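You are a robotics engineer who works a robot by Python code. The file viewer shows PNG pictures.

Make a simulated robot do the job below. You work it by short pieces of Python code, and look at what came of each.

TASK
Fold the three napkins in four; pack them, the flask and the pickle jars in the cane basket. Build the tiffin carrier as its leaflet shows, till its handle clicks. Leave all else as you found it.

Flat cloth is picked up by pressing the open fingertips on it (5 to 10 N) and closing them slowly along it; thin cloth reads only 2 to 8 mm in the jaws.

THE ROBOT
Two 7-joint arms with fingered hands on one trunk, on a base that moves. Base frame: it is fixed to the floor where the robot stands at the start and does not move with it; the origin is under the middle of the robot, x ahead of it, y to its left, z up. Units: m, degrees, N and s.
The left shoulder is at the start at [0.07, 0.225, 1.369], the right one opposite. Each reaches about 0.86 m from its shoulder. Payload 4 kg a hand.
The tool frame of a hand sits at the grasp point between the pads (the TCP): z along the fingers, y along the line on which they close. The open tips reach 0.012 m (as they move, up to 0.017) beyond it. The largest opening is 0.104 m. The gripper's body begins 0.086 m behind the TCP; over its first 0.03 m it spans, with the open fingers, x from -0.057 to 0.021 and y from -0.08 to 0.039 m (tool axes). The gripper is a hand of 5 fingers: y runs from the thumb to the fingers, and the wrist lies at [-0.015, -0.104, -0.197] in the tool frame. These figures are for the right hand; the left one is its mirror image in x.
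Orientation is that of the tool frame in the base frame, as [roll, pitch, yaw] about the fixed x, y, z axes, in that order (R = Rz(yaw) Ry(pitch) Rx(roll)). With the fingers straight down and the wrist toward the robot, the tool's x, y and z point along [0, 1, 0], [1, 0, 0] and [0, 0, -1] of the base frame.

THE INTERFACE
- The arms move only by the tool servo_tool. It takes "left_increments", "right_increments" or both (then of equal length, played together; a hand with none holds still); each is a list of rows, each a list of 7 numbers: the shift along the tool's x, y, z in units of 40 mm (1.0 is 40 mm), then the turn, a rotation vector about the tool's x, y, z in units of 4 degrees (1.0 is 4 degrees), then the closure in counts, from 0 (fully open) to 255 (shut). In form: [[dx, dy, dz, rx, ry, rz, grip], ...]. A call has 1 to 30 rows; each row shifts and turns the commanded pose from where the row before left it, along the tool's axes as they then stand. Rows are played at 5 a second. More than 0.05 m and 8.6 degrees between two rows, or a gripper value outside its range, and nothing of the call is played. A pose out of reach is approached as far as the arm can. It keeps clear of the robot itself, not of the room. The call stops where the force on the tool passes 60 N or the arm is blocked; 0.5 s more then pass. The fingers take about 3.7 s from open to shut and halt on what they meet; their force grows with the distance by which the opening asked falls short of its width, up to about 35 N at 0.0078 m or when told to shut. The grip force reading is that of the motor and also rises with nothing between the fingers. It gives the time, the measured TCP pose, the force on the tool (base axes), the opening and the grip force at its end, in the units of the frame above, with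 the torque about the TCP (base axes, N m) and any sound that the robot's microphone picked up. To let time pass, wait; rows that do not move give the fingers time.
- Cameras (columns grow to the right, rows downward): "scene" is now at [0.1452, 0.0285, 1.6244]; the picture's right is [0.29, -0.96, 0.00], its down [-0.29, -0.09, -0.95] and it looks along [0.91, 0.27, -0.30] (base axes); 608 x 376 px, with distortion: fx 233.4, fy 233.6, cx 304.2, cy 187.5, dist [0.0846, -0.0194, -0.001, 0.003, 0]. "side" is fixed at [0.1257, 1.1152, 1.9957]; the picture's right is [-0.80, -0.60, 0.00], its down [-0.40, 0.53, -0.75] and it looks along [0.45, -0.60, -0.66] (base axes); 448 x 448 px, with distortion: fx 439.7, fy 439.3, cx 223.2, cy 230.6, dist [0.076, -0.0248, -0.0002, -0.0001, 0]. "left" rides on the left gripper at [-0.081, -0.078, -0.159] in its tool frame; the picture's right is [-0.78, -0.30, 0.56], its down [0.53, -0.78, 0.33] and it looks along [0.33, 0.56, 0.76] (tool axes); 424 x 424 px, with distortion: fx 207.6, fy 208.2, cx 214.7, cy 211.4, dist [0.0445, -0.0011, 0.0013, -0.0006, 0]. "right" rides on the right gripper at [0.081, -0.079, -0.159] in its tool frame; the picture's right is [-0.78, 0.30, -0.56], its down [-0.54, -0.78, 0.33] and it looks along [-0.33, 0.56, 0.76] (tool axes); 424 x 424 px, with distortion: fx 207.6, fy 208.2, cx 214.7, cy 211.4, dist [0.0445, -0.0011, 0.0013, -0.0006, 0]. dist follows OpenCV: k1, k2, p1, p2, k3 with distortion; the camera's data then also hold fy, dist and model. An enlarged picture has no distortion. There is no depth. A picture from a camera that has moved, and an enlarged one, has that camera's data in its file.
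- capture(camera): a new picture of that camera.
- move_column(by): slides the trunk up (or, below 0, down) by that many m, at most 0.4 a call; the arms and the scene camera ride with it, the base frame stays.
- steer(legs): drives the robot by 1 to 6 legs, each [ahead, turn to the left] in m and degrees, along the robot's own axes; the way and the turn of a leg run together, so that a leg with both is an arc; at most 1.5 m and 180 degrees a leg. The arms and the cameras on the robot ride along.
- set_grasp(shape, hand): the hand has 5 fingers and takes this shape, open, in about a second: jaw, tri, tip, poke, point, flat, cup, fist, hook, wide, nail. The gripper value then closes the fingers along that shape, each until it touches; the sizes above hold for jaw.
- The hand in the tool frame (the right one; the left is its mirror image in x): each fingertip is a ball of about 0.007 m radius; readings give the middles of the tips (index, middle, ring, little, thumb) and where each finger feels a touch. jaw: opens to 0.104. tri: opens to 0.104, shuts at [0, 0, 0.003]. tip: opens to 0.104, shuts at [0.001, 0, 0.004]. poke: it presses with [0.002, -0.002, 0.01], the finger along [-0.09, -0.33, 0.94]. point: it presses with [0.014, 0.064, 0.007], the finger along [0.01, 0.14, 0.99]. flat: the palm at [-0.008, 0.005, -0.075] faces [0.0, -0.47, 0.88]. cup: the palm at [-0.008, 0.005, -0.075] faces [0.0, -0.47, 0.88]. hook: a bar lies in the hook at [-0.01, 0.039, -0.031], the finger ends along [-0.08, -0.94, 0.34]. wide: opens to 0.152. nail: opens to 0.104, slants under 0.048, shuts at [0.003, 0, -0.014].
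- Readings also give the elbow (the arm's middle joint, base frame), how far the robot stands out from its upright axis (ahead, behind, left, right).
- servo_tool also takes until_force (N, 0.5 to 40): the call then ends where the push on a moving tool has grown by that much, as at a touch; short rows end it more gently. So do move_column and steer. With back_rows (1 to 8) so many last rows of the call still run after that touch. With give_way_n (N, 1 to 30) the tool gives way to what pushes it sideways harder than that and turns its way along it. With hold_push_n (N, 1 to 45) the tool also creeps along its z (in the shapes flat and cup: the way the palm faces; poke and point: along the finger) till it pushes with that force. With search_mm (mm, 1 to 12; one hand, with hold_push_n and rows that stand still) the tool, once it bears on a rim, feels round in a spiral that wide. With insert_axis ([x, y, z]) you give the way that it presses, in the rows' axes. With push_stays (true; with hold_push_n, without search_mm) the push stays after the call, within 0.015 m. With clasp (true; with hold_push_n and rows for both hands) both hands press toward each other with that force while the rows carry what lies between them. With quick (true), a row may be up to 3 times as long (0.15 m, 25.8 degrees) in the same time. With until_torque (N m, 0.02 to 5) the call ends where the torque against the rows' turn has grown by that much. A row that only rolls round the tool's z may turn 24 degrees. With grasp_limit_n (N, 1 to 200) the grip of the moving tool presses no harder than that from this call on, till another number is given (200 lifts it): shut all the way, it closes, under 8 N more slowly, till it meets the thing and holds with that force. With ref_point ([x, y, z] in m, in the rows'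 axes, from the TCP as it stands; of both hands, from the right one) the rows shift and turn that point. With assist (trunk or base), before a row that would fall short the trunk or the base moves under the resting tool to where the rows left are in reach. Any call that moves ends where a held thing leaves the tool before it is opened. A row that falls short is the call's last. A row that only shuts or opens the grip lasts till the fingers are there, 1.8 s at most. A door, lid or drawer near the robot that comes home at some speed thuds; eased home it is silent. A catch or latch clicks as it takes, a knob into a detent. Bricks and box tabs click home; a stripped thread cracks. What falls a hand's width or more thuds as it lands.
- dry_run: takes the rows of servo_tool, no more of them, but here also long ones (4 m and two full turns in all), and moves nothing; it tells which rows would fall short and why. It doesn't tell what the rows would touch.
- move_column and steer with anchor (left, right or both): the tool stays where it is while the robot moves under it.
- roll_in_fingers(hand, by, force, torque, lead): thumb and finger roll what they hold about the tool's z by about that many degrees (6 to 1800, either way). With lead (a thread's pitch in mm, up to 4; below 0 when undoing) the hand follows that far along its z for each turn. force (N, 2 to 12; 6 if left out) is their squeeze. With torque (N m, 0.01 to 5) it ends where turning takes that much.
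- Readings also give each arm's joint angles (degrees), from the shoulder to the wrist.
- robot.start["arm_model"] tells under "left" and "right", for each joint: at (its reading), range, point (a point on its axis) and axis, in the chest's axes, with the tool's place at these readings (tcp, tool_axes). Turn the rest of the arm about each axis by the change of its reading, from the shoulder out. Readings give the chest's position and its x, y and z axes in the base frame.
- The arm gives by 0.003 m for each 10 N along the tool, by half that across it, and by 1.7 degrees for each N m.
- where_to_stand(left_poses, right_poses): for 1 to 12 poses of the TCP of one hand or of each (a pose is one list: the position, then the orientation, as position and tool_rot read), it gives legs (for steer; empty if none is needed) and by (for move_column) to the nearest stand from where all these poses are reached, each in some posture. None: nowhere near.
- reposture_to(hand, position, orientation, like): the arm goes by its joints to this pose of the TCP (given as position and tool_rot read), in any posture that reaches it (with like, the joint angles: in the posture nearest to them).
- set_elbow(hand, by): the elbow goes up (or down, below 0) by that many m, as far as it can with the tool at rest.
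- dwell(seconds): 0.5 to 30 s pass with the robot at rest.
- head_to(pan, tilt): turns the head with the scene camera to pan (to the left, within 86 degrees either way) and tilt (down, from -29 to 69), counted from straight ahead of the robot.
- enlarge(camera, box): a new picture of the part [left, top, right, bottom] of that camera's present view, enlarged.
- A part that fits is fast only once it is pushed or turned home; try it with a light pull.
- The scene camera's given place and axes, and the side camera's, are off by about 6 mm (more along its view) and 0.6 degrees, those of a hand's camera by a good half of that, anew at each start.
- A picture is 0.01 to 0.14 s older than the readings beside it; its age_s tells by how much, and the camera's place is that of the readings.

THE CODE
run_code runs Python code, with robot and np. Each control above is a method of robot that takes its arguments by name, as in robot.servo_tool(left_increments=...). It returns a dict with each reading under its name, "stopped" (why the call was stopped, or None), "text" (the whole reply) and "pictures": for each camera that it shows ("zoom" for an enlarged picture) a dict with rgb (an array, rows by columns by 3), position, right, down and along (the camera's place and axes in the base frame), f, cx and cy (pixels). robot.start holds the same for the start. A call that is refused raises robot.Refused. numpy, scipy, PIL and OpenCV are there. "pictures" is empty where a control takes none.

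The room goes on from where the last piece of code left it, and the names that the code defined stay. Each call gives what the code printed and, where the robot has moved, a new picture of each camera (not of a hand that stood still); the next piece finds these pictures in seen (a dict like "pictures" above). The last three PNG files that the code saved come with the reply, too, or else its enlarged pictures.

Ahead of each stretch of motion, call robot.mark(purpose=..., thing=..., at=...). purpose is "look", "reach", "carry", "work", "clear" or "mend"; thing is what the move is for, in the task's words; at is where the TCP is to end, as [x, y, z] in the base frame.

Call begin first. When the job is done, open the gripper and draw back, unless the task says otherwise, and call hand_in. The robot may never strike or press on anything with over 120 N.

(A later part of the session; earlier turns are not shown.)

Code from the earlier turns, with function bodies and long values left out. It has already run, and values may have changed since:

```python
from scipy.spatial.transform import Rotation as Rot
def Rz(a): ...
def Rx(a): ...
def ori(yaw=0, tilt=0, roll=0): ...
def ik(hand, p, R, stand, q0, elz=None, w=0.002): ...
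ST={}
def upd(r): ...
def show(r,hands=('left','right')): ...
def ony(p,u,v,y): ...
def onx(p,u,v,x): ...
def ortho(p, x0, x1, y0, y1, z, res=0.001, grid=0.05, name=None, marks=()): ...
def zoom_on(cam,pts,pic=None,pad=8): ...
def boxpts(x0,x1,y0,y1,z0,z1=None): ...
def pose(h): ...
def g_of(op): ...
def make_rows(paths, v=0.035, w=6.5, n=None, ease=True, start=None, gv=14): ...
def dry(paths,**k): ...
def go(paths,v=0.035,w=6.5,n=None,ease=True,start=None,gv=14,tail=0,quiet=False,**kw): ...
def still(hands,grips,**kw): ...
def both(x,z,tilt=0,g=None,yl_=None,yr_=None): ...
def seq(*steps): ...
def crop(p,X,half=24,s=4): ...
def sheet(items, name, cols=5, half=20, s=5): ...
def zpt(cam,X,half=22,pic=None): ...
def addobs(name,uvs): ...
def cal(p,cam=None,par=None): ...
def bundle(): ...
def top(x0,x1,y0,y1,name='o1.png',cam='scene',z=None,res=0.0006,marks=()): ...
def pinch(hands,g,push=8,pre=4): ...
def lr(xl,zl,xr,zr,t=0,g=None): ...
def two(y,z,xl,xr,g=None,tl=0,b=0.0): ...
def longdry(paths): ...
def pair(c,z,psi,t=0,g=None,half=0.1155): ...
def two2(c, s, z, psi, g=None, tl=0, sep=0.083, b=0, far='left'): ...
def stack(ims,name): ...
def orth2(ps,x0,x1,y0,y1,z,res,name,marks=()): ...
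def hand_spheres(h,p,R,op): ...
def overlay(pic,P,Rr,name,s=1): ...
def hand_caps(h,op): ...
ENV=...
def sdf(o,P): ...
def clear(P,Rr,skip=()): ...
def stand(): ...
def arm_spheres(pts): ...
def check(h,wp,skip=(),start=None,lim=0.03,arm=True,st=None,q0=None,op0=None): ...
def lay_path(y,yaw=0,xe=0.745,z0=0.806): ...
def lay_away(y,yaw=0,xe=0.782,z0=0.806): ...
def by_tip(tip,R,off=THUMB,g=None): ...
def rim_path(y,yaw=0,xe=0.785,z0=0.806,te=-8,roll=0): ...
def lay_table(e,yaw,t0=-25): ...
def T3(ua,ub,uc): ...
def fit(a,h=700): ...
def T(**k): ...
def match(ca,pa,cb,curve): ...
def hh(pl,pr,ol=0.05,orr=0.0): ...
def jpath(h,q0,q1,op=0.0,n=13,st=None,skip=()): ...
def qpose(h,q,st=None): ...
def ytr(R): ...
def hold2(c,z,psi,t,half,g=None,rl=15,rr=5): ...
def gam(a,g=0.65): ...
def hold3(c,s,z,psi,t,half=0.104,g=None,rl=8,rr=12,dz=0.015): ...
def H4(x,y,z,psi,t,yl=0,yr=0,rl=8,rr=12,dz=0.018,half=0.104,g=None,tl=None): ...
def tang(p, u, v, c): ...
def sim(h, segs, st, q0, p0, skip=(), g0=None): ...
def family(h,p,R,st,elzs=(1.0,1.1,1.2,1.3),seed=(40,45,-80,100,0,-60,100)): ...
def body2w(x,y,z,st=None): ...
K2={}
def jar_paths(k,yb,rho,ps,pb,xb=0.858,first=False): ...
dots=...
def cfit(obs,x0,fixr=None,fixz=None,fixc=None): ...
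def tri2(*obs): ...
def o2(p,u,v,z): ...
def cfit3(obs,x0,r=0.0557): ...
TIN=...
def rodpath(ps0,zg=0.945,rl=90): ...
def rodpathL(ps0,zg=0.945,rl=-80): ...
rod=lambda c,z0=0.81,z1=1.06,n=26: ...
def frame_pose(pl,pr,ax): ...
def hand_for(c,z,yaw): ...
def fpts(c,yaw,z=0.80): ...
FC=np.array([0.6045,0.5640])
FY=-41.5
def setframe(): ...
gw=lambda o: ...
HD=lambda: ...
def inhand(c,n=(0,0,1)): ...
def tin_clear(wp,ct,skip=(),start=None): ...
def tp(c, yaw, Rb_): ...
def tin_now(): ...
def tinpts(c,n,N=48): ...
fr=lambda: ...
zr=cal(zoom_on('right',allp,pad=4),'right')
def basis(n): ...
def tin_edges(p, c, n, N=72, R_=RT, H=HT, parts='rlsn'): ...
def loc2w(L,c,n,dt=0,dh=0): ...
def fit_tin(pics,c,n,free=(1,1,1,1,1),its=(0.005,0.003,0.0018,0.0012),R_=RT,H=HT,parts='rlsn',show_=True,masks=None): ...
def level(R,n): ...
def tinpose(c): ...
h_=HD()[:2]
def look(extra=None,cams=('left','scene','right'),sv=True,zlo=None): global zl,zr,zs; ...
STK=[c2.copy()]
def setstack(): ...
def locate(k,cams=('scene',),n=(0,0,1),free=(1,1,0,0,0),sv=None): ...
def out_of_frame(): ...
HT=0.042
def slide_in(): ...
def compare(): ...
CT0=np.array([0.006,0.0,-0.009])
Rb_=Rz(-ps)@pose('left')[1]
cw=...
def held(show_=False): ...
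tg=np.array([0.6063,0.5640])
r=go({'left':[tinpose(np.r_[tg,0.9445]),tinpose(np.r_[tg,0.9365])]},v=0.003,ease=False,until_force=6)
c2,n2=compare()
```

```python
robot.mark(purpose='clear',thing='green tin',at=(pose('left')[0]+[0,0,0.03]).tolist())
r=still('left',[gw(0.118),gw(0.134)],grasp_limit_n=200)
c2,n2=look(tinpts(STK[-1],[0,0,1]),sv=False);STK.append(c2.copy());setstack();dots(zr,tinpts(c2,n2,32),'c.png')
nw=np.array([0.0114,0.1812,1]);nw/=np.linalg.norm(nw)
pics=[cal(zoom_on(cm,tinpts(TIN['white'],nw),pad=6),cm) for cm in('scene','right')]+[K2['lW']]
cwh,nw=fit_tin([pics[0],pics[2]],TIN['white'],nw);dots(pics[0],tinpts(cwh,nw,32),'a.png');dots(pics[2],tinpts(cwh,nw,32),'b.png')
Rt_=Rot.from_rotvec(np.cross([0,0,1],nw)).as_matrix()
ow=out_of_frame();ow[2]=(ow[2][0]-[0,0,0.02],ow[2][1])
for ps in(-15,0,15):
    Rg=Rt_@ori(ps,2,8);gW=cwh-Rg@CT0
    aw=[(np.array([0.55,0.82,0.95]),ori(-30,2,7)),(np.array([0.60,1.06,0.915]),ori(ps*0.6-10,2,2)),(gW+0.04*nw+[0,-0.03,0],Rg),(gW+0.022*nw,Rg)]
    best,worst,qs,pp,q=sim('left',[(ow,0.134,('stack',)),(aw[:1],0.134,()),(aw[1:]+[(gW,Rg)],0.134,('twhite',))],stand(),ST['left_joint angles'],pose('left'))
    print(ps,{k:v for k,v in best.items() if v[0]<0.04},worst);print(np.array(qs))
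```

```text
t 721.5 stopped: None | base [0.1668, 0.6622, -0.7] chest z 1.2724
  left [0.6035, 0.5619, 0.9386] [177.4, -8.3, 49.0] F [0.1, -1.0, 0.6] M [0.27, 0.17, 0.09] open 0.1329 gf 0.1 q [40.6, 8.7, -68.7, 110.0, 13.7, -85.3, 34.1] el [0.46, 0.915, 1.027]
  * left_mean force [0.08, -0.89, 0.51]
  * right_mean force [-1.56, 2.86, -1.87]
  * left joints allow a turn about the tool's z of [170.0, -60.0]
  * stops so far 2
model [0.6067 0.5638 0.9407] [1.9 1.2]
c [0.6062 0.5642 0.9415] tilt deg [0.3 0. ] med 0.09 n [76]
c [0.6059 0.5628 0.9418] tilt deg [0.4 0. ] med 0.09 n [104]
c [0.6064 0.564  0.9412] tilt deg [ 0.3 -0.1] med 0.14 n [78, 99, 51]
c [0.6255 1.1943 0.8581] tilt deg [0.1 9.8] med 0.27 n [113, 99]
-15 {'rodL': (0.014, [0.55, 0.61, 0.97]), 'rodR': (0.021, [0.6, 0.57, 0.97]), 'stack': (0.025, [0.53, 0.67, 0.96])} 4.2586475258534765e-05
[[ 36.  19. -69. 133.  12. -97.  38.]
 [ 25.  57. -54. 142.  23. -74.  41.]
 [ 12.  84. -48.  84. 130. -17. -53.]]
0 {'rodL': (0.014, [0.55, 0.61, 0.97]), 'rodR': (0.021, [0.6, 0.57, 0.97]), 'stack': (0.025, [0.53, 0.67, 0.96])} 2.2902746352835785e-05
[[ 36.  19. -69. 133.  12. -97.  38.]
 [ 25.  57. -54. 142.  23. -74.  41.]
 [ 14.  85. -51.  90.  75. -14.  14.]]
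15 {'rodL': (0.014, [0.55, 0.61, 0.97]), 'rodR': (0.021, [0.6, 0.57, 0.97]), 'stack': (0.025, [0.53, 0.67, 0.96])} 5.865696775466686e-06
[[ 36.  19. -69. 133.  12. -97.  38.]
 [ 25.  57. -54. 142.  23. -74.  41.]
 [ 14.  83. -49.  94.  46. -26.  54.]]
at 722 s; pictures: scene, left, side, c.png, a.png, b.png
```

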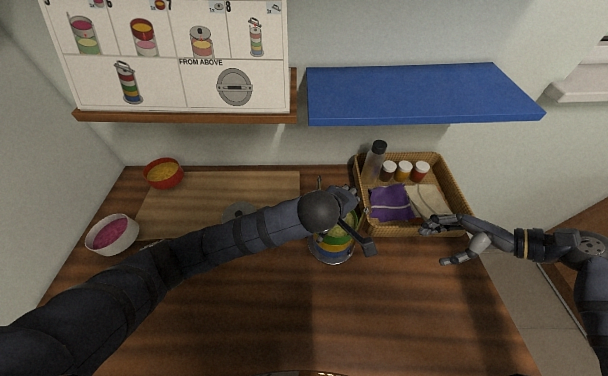

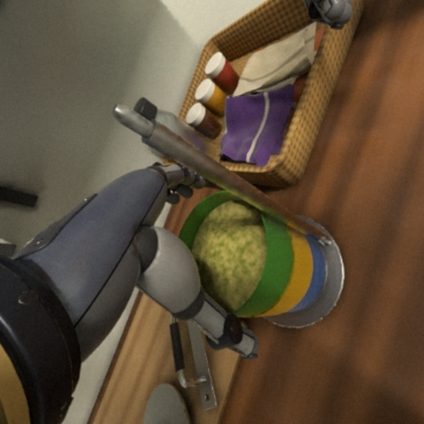

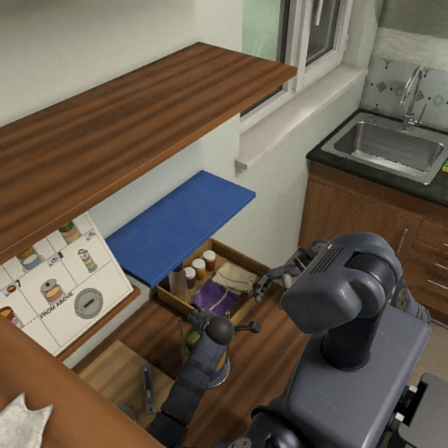

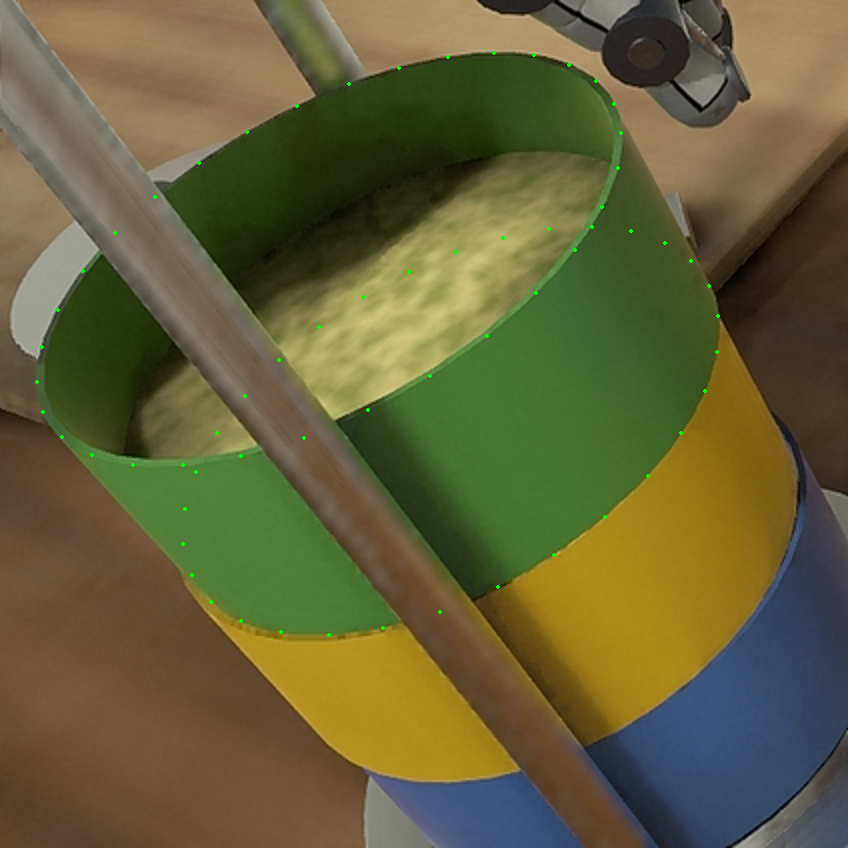

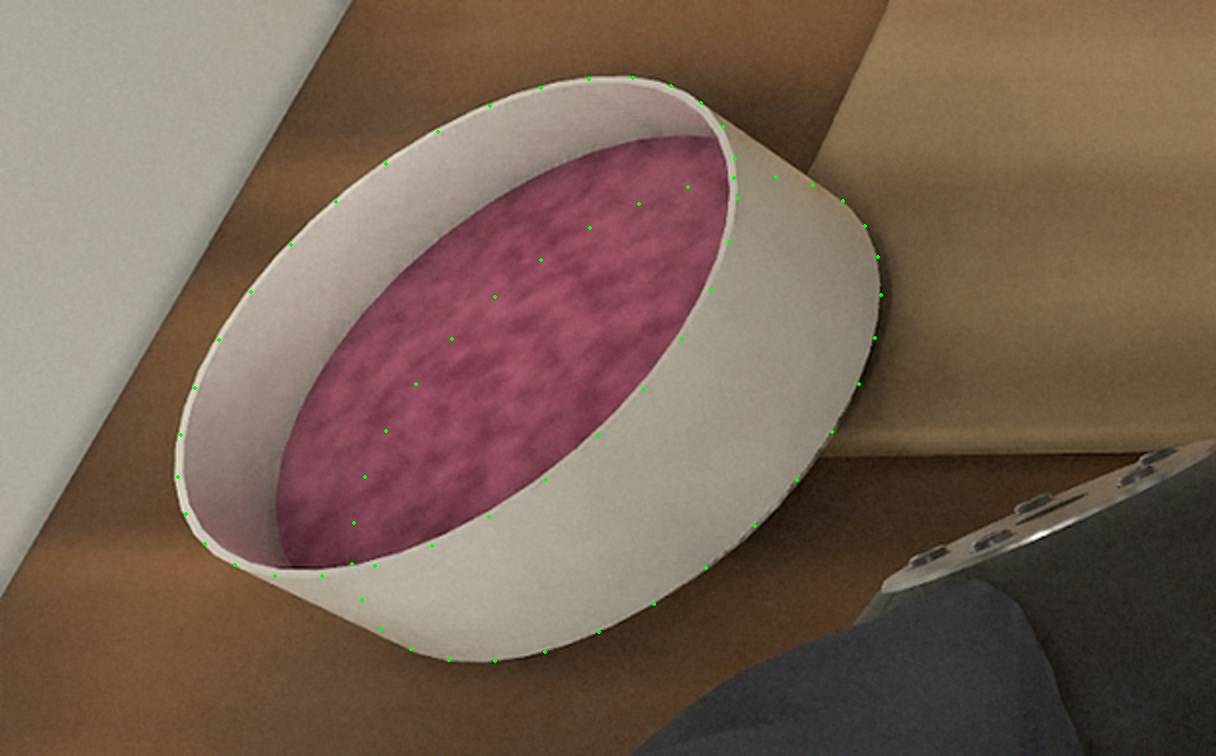

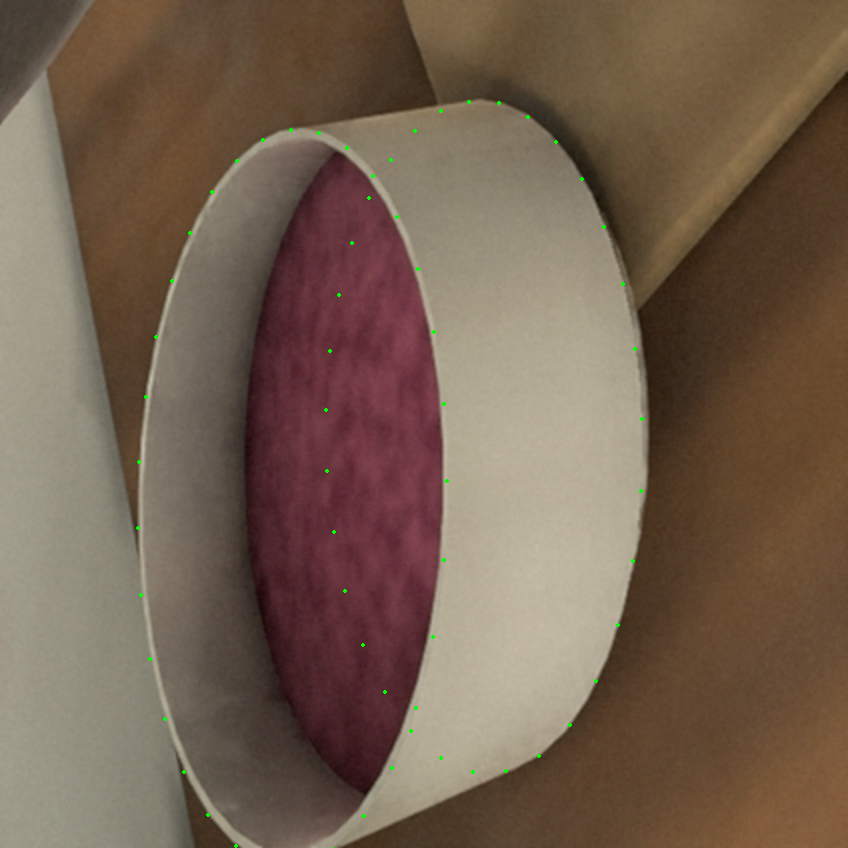

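```python
TIN['white']=cwh;ps=24
Rg=Rt_@ori(ps,2,8);gW=cwh-Rg@CT0
aw=[(np.array([0.59,0.80,0.945]),ori(-24,2,7)),(np.array([0.625,1.04,0.915]),ori(8,2,2)),(gW+0.04*nw+[0,-0.035,0],Rg),(gW+0.022*nw,Rg)]
ct=CT0;Rb_=ori(0,2,8);E=np.r_[FC-0.105*h_,STK[-1][2]+HT+0.026]
cw=[tp(cwh+[0,-0.002,0.028],ps,Rb_),tp([0.625,1.05,0.915],8,Rb_),tp([0.59,0.82,0.975],-24,Rb_),tp([0.545,0.715,1.003],-37,Rb_),tp(E,FY,Rb_)]
best,worst,qs,pp,q=sim('left',[(ow,0.134,('stack',)),(aw[:1],0.134,()),(aw[1:]+[(gW,Rg)],0.134,('twhite',))]+[([w],0.111,('twhite',)) for w in cw],stand(),ST['left_joint angles'],pose('left'))
print(ps,{k:v for k,v in best.items() if v[0]<0.04},worst);print(np.array(qs))
tin_clear(cw,ct,start=(gW,Rg),skip=('twhite','board','table'))
d=dry({'left':ow+aw+[(gW,Rg)]+cw},v=0.07)
```

```text
24 {'rodL': (0.014, [0.55, 0.61, 0.97]), 'rodR': (0.021, [0.6, 0.57, 0.97]), 'stack': (0.024, [0.54, 0.67, 0.96])} 4.256385871827928e-06
[[  36.   19.  -69.  133.   12.  -97.   38.]
 [  29.   47.  -53.  135.   21.  -81.   42.]
 [   9.   81.  -41.   95.   41.  -36.   63.]
 [  10.   82.  -40.  103.   29.  -47.   69.]
 [  14.   75.  -41.  120.   24.  -60.   62.]
 [  31.   51.  -52.  137.   25.  -82.   42.]
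 [  38.   33.  -61.  141.   23.  -95.   39.]
 [  41.   17.  -68.  135.   18. -102.   40.]]
tin {}
39 rows: every row is in reach
left fingertips at the last pose, as now bent (base frame): [[0.681, 0.888, 0.949], [0.685, 0.905, 0.949], [0.688, 0.921, 0.956], [0.684, 0.934, 0.976], [0.538, 0.922, 0.945]]
at 722 s; pictures: scene, side
```

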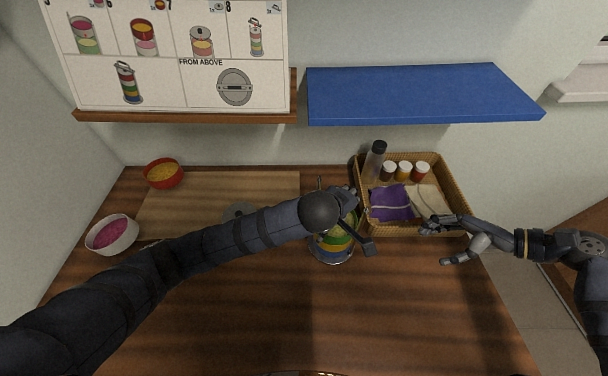

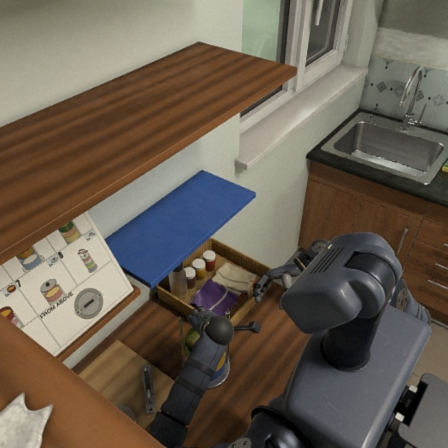

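```python
r=go({'left':ow},v=0.02,quiet=True)
robot.mark(purpose='reach',thing='white tin of the tiffin carrier',at=gW.tolist())
if not r['stopped']: r=go({'left':aw},v=0.04)
cwh,nw=locate('white',('left',),n=nw,free=(1,1,1,1,1),sv='a.png')
pics=[cal(zoom_on(cm,tinpts(STK[-1],[0,0,1]),pad=6),cm) for cm in('scene','right')]
for p in pics: fit_tin([p],STK[-1],[0,0,1],free=(1,1,1,0,0))
c_,n_=fit_tin(pics,STK[-1],[0,0,1])
K5={k:cal(zoom_on(k,fpts(FC,FY),pad=10),k) for k in('scene','right','side')};dots(K5['scene'],fpts(FC,FY),'b.png');dots(K5['right'],fpts(FC,FY),'c.png')
```

```text
t 727.7 stopped: None | base [0.1668, 0.6622, -0.7] chest z 1.2728
  left [0.6291, 1.1924, 0.8719] [-178.0, 0.9, 113.3] F [-0.1, 0.2, 1.2] M [-0.01, 0.05, 0.08] open 0.1324 gf 0.1 q [6.9, 83.7, -37.4, 97.1, 44.6, -36.1, 60.5] el [0.266, 1.213, 1.227]
  * left joints allow a turn about the tool's z of [10.0, -160.0]
  * stops so far 2
c [0.6269 1.1965 0.8578] tilt deg [ 0.2 10.1] med 0.05 n [84]
c [0.6056 0.5646 0.9431] tilt deg [0. 0.] med 0.08 n [100]
c [0.6059 0.5633 0.9415] tilt deg [0. 0.] med 0.11 n [99]
c [0.6066 0.5642 0.941 ] tilt deg [ 0.2 -0. ] med 0.18 n [108, 99]
at 728 s; pictures: scene, left, side, a.png, b.png, c.png
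```

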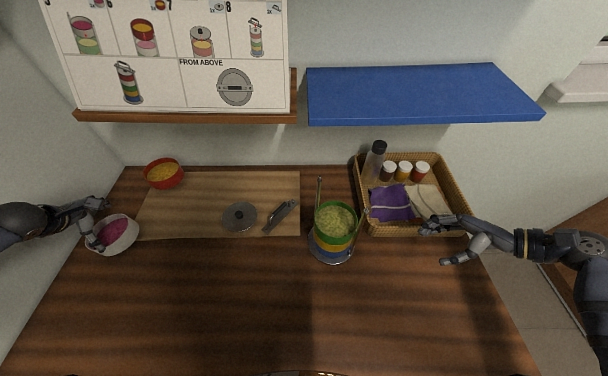

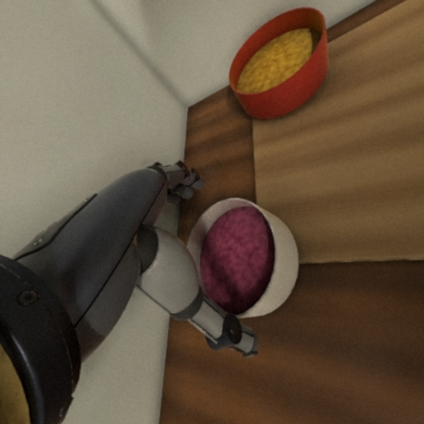

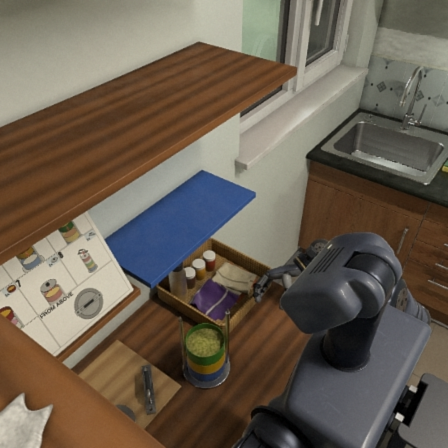

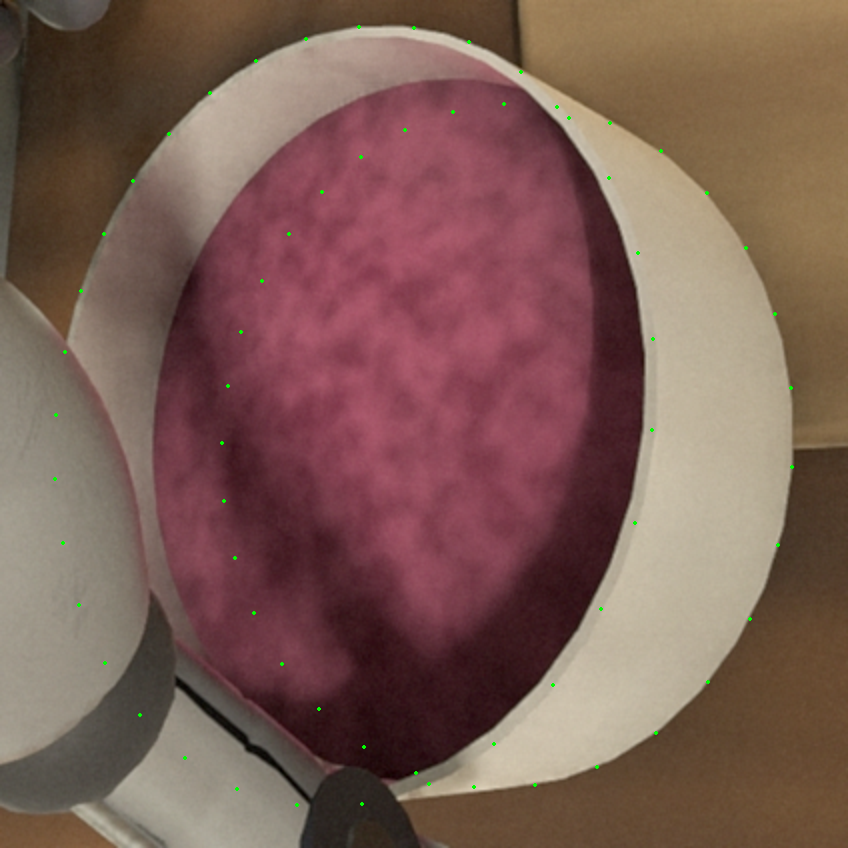

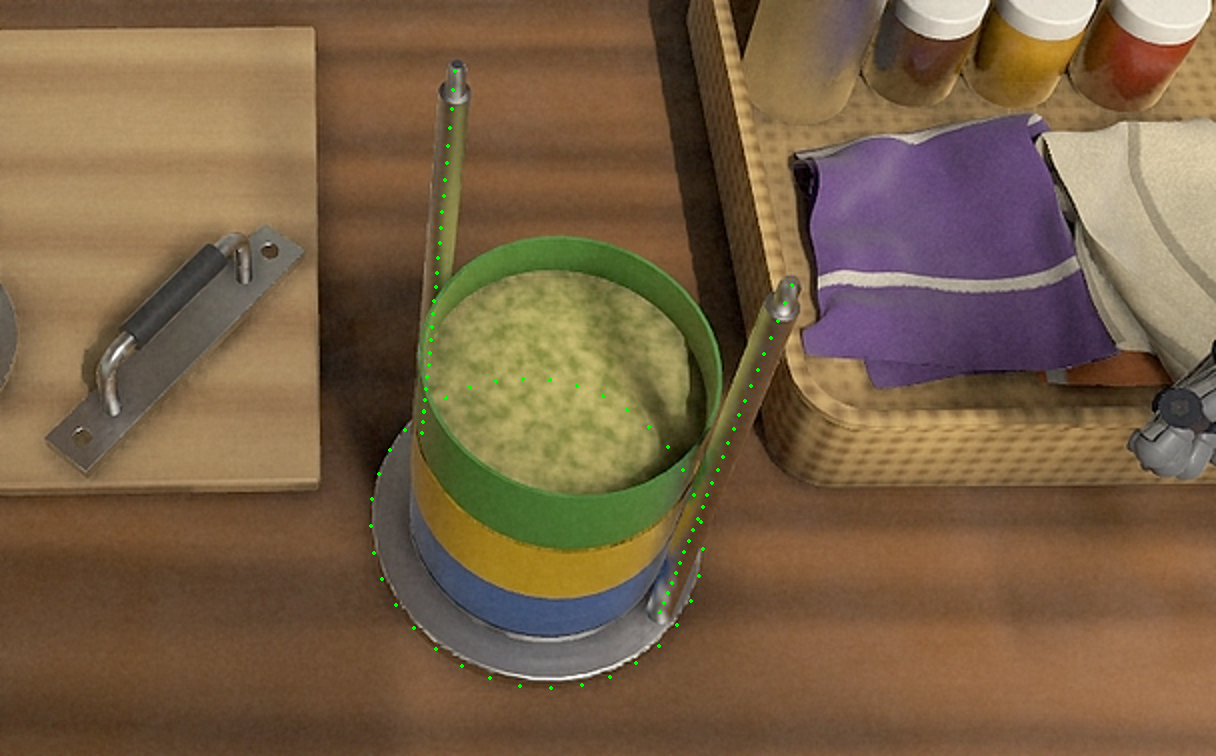

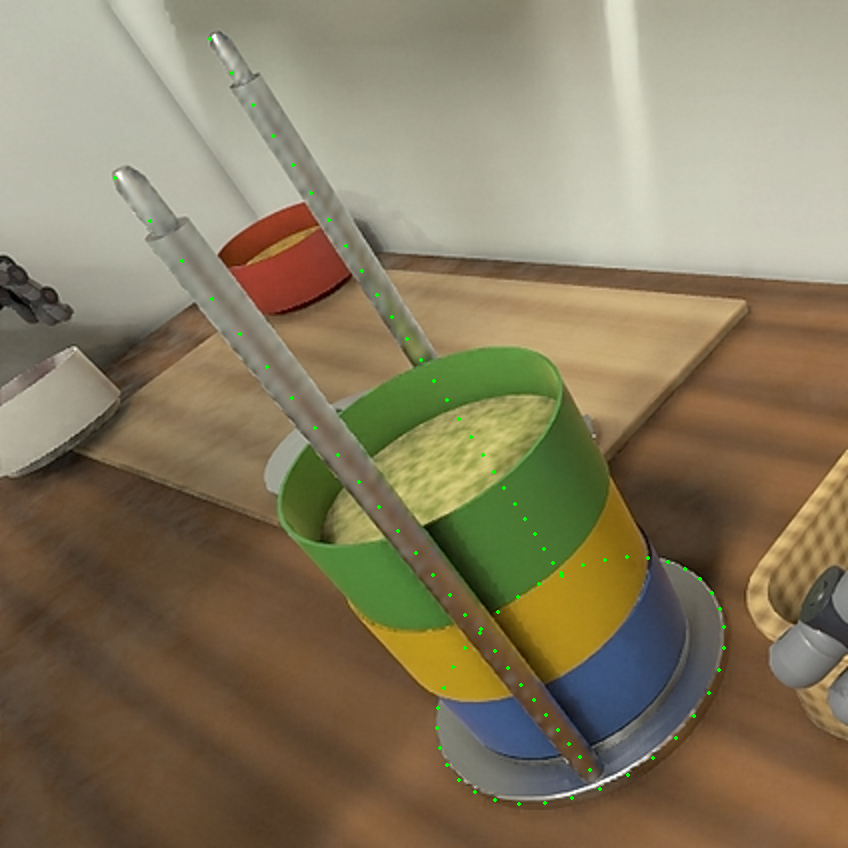

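```python
STK[-1]=np.array([0.6063,0.5641,0.9412]);setstack();FC=np.array([0.605,0.5642]);setframe()
TIN['white']=cwh;Rt_=Rot.from_rotvec(np.cross([0,0,1],nw)).as_matrix();Rg=Rt_@ori(ps,2,8)
CT0=np.array([0.006,0.0,-0.0102]);gW=cwh-Rg@CT0
r=go({'left':[(gW,Rg,gw(0.128))]},v=0.012,quiet=True)
r=still('left',[gw(0.095)]*3,grasp_limit_n=17);print(ST['left_fingertips'])
c2,n2=locate('white',('left',),n=nw,free=(1,1,1,1,1),sv='a.png')
ct,nt=inhand(c2,n2);print(ct)
ENV.pop('twhite');Rb_=Rz(-ps)@level(pose('left')[1],n2);print(ytr(Rb_))
E=np.r_[FC-0.10*h_,STK[-1][2]+HT+0.026]
cw=[tp(c2+[0,-0.006,0.028],ps,Rb_),tp([0.63,1.05,0.91],8,Rb_),tp([0.60,0.82,0.97],-24,Rb_),tp([0.555,0.72,1.0],-37,Rb_),tp(E,FY,Rb_)]
tin_clear(cw,ct,skip=('board',));check('left',cw,op0=0.111)
RH=Rz(FY)@Rb_
d=dry({'left':cw+[tinpose(np.r_[FC,STK[-1][2]+HT+0.015]),tinpose(np.r_[FC,STK[-1][2]+HT])]},v=0.05)
```

```text
t 730.5 stopped: None | base [0.1668, 0.6622, -0.7] chest z 1.2728
  left [0.6287, 1.1905, 0.849] [-177.5, 0.7, 113.8] F [-0.9, 2.4, 4.9] M [-0.22, 0.28, -0.08] open 0.1067 gf 16.6 q [7.0, 79.9, -37.8, 94.5, 42.2, -36.6, 60.1] el [0.268, 1.209, 1.205]
  * left_mean force [-0.04, 1.61, 3.57]
  * left_touch [[-0.0066, 0.0552, -0.0081], [0.0112, 0.0551, 0.0029], [0.0258, 0.0525, -0.0016], None, [-0.0002, -0.053, -0.0089]]
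  * right_mean force [-1.27, 3.09, -1.84]
  * left joints allow a turn about the tool's z of [10.0, -170.0]
  * stops so far 2
[[-0.006, 0.0609, 0.0011], [0.0116, 0.0608, 0.0023], [0.028, 0.057, -0.0002], [0.043, 0.0543, -0.0164], [0.0, -0.0605, 0.0007]]
c [0.6277 1.1977 0.8568] tilt deg [0.2 9.8] med 0.12 n [80]
[ 0.0069  0.0017 -0.0079]
[0. 2. 8.]
tin {'table': (0.0139, [0.628, 1.197, 0.861])}
{} ik miss 0.0 q [  41.   16.  -68.  134.   18. -103.   39.]
23 rows: every row is in reach
left fingertips at the last pose, as now bent (base frame): [[0.644, 0.516, 0.975], [0.656, 0.529, 0.975], [0.663, 0.544, 0.98], [0.669, 0.556, 0.999], [0.557, 0.601, 0.972]]
at 731 s; pictures: scene, left, side, a.png
```

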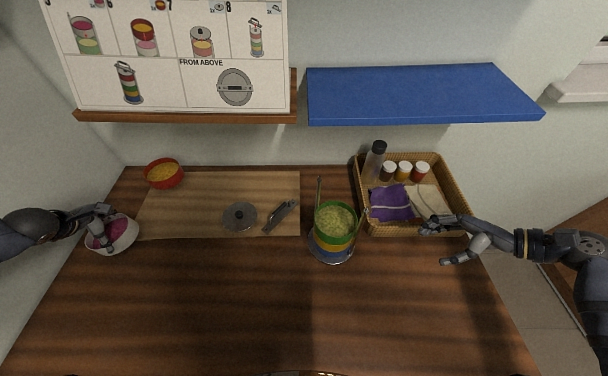

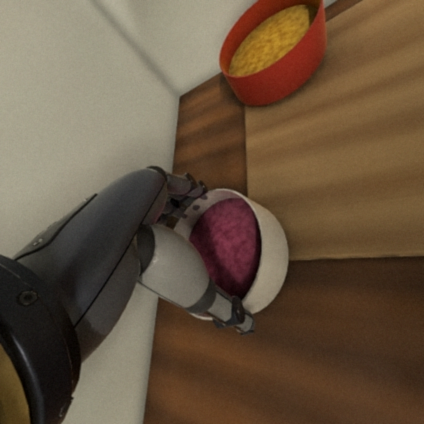

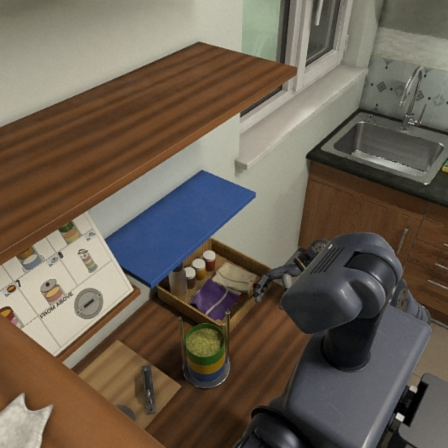

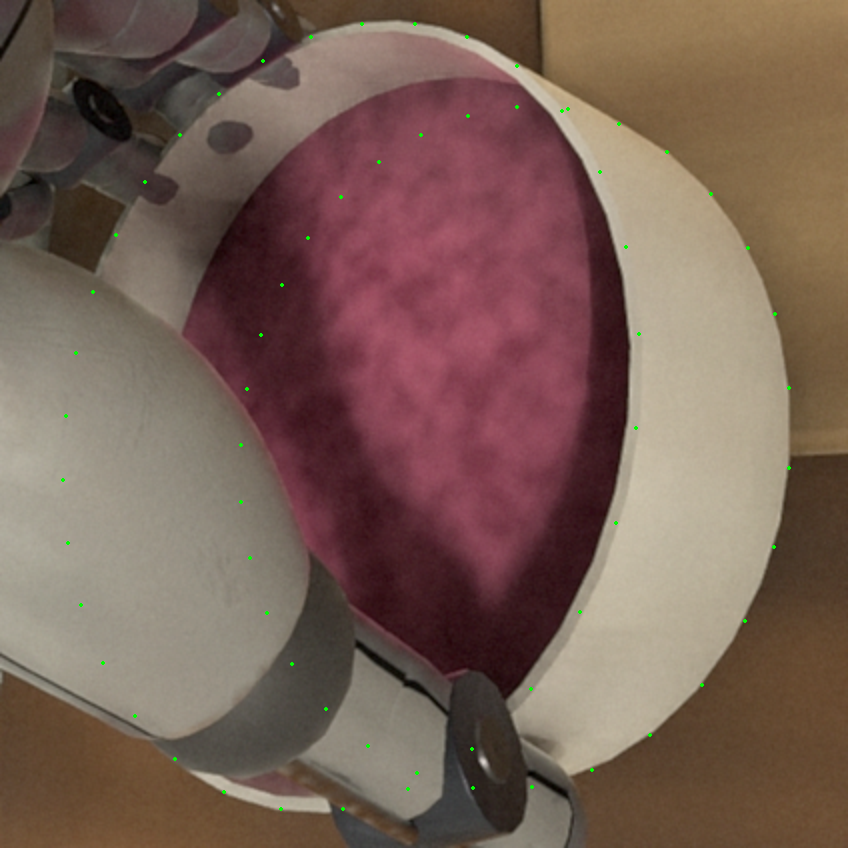

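```python
cw=[tp(c2+[0,-0.006,0.028],ps,Rb_),tp([0.63,1.05,0.90],8,Rb_),tp([0.59,0.82,0.935],-24,Rb_),tp([0.55,0.715,0.985],-37,Rb_),tp(E,FY,Rb_)]
tin_clear(cw,ct,skip=('board',));check('left',cw,op0=0.111)
ok='every row' in dry({'left':cw},v=0.05)['text']
robot.mark(purpose='carry',thing='white tin onto the green tin',at=tp(np.r_[FC,STK[-1][2]+HT],FY,Rb_)[0].tolist())
if ok:
  r=go({'left':cw[:1]},v=0.009,w=3,quiet=True)
  if not r['stopped'] and held():
    r=go({'left':cw[1:]},v=0.024,w=4)
    held();c2,n2=look(tinpts(STK[-1],[0,0,1]))
```

```text
tin {'table': (0.014, [0.628, 1.197, 0.861]), 'stack': (0.0174, [0.534, 0.651, 1.005])}
{} ik miss 0.0 q [  39.   15.  -66.  134.   17. -103.   38.]
20 rows: every row is in reach
left fingertips at the last pose, as now bent (base frame): [[0.569, 0.582, 1.001], [0.581, 0.595, 1.001], [0.588, 0.61, 1.006], [0.594, 0.622, 1.025], [0.482, 0.667, 0.998]]
in hand [ 0.0064  0.0016 -0.0073] tilt [-0.5  0.3] [[-0.0062, 0.0547, -0.0072], [0.0113, 0.0562, 0.0025], [0.0244, 0.0527, -0.002], None, [-0.0011, -0.0536, -0.009]] 16.8
t 737.8 stopped: None | base [0.1668, 0.6622, -0.7] chest z 1.2726
  left [0.5252, 0.6257, 0.9992] [178.4, -8.1, 48.7] F [-0.4, 1.9, -2.8] M [-0.24, 0.07, -0.21] open 0.1009 gf 17.0 q [39.1, 14.8, -66.4, 133.9, 16.7, -103.3, 37.6] el [0.451, 0.95, 1.0261]
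  * left_touch [[-0.0046, 0.0552, -0.0078], [0.0114, 0.055, 0.0025], [0.0249, 0.0516, -0.0009], None, [-0.001, -0.0538, -0.0084]]
  * left joints allow a turn about the tool's z of [240.0, -20.0]
  * stops so far 2
in hand [ 0.0056  0.0006 -0.008 ] tilt [1.3 2.4] [[-0.0046, 0.0552, -0.0078], [0.0114, 0.055, 0.0025], [0.0249, 0.0516, -0.0009], None, [-0.001, -0.0538, -0.0084]] 17.0
model [0.5301 0.629  1.0081] [0.1 0.1]
c [0.5284 0.6288 1.008 ] tilt deg [1.4 2.5] med 0.09 n [74]
c [0.5283 0.6264 1.0088] tilt deg [1.1 2.1] med 0.12 n [85]
c [0.5284 0.6287 1.008 ] tilt deg [1.4 2. ] med 0.22 n [73, 90, 49]
at 738 s; pictures: scene, left, side, a.png, b.png, c.png
```

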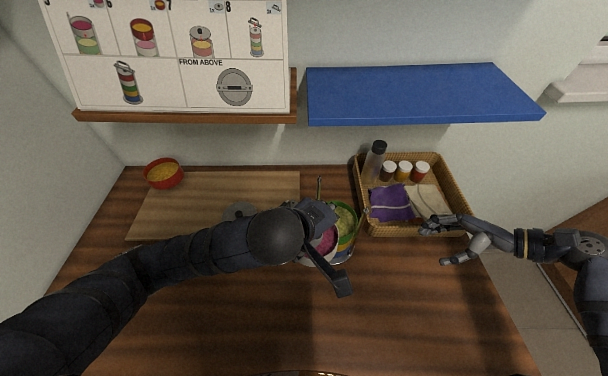

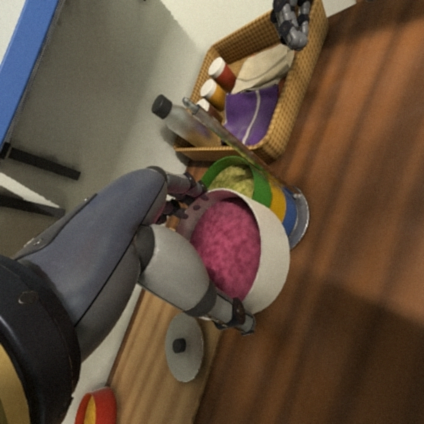

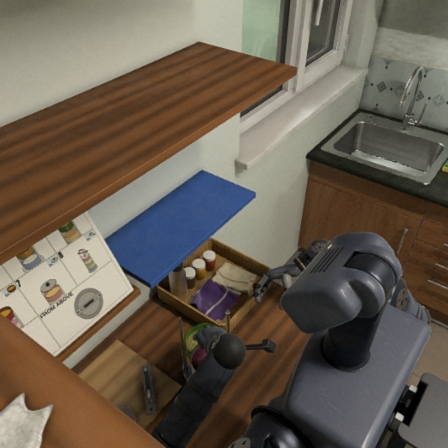

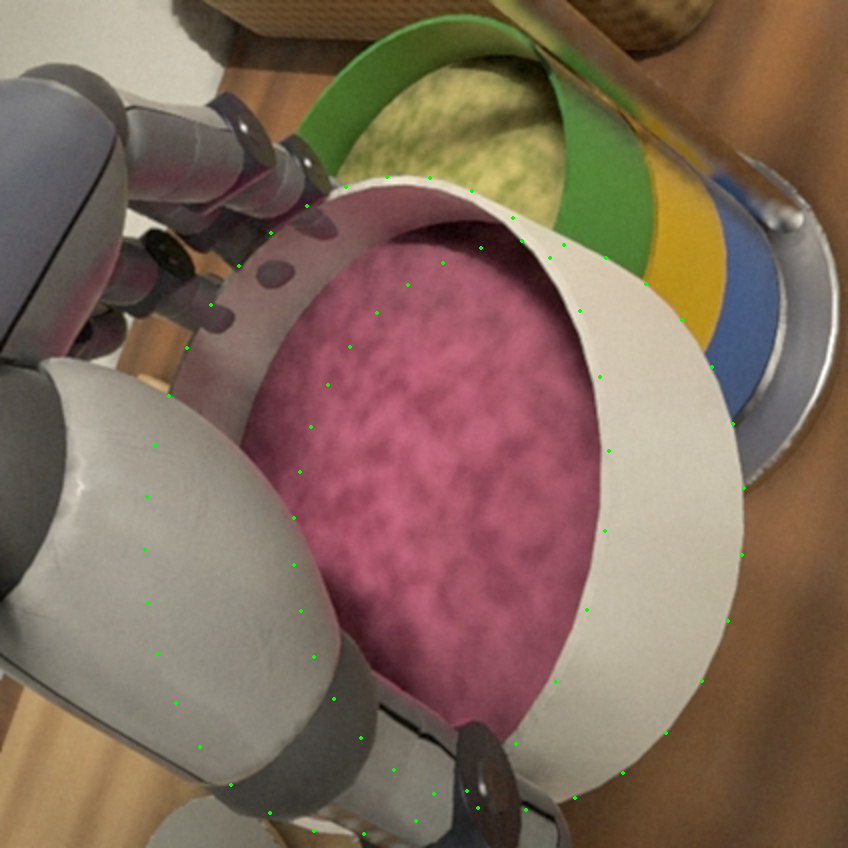

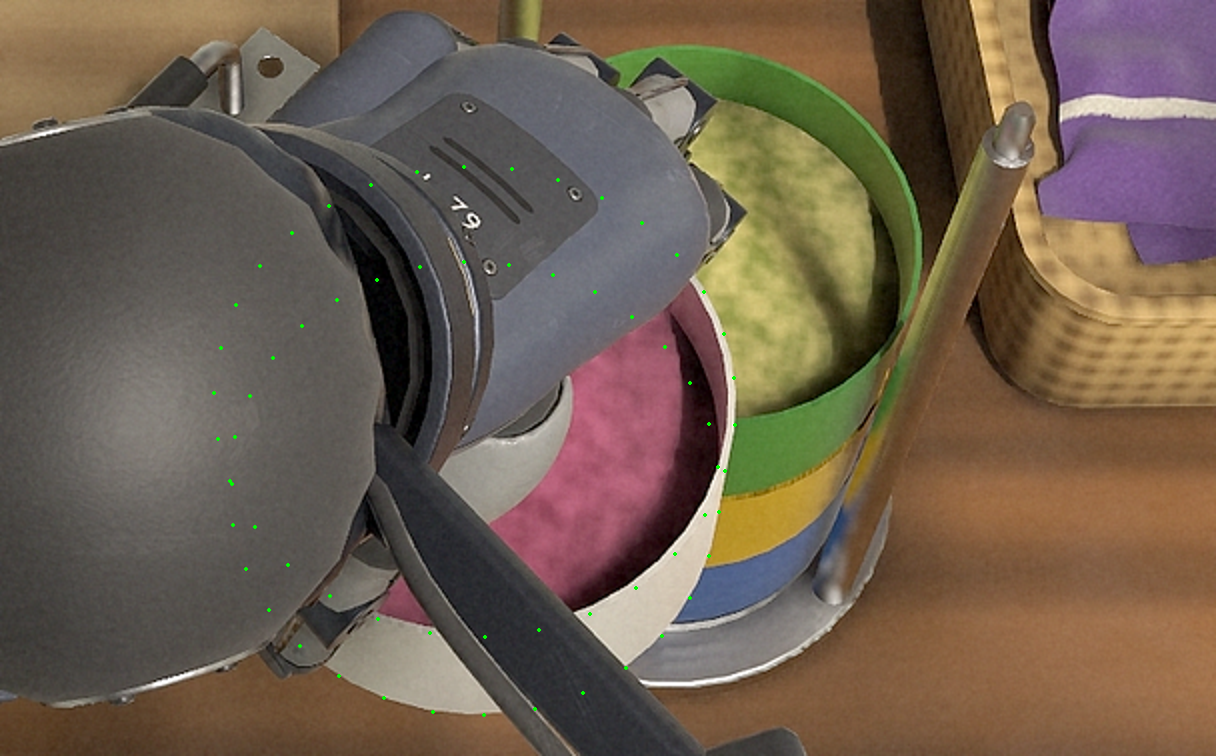

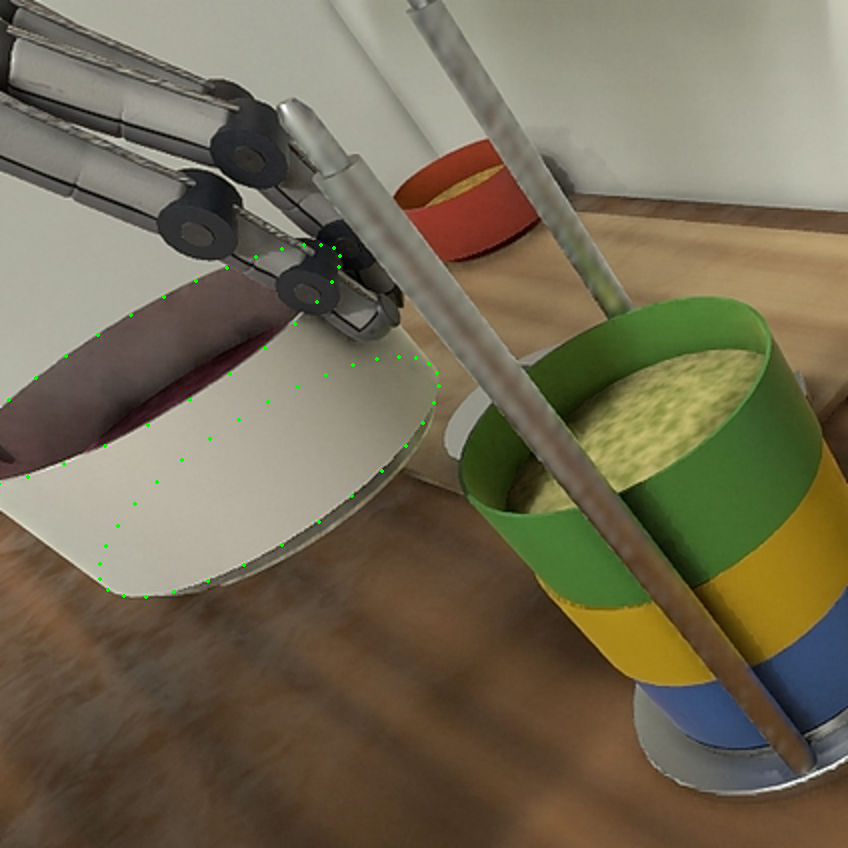

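```python
ct,nt=inhand(c2,n2);nb=n2-np.array([np.radians(0.3),0,0]);RH=level(pose('left')[1],nb/np.linalg.norm(nb));print(ytr(RH))
def slide_in(hov=0.013):
    s=STK[-1];zs_=s[2]+HT
    iw=[tinpose(np.r_[FC-0.075*h_,zs_+0.023]),tinpose(np.r_[FC-0.03*h_,zs_+hov+0.004]),tinpose(np.r_[(s[:2]+FC)/2,zs_+hov])]
    tin_clear(iw,ct);check('left',iw,op0=0.111,skip=('stack',))
    return go({'left':iw},v=0.012)
r=slide_in();held();c2,n2=compare()
```

```text
[-41.   1.  10.]
tin {'rodL': (0.0029, [0.603, 0.566, 0.997]), 'rodR': (0.0037, [0.603, 0.566, 0.997]), 'stack': (0.008, [0.606, 0.564, 0.996])}
{'rodL': (0.018, [0.565, 0.595, 0.994]), 'rodR': (0.02, [0.596, 0.567, 0.988])} ik miss 0.0 q [ 45.   5. -66. 112.  17. -95.  33.]
t 740.3 stopped: None | base [0.1668, 0.6622, -0.7] chest z 1.2726
  left [0.6027, 0.5618, 0.987] [179.0, -10.4, 48.7] F [0.1, -0.2, -2.3] M [-0.11, 0.12, -0.11] open 0.1011 gf 17.2 q [44.9, 5.2, -65.9, 112.3, 17.0, -94.8, 32.4] el [0.479, 0.895, 1.045]
  * left_touch [[-0.0055, 0.0544, -0.0079], [0.0109, 0.0552, 0.0028], [0.0262, 0.0519, -0.0018], None, [-0.0004, -0.0545, -0.0095]]
  * left joints allow a turn about the tool's z of [170.0, -40.0]
  * stops so far 2
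in hand [ 0.0058  0.0002 -0.0081] tilt [0.1 0.2] [[-0.0055, 0.0544, -0.0079], [0.0109, 0.0552, 0.0028], [0.0262, 0.0519, -0.0018], None, [-0.0004, -0.0545, -0.0095]] 17.2
model [0.6058 0.5645 0.996 ] [ 0.3 -0.1]
c [0.6056 0.5649 0.996 ] tilt deg [0.1 0.3] med 0.13 n [66]
c [0.6052 0.5626 0.9968] tilt deg [-0.2 -0. ] med 0.16 n [90]
c [0.6058 0.5649 0.9959] tilt deg [-0.1 -0.2] med 0.18 n [66, 89, 60]
held bottom - lower rim (mm) [-2.2 -0.7 16.7] lower [0.6077 0.5655 0.9373]
held bottom - lower rim (mm) [-0.1  0.1 12.5] lower [0.6054 0.5626 0.9423]
at 740 s; pictures: scene, left, side, a.png, b.png, c.png
```

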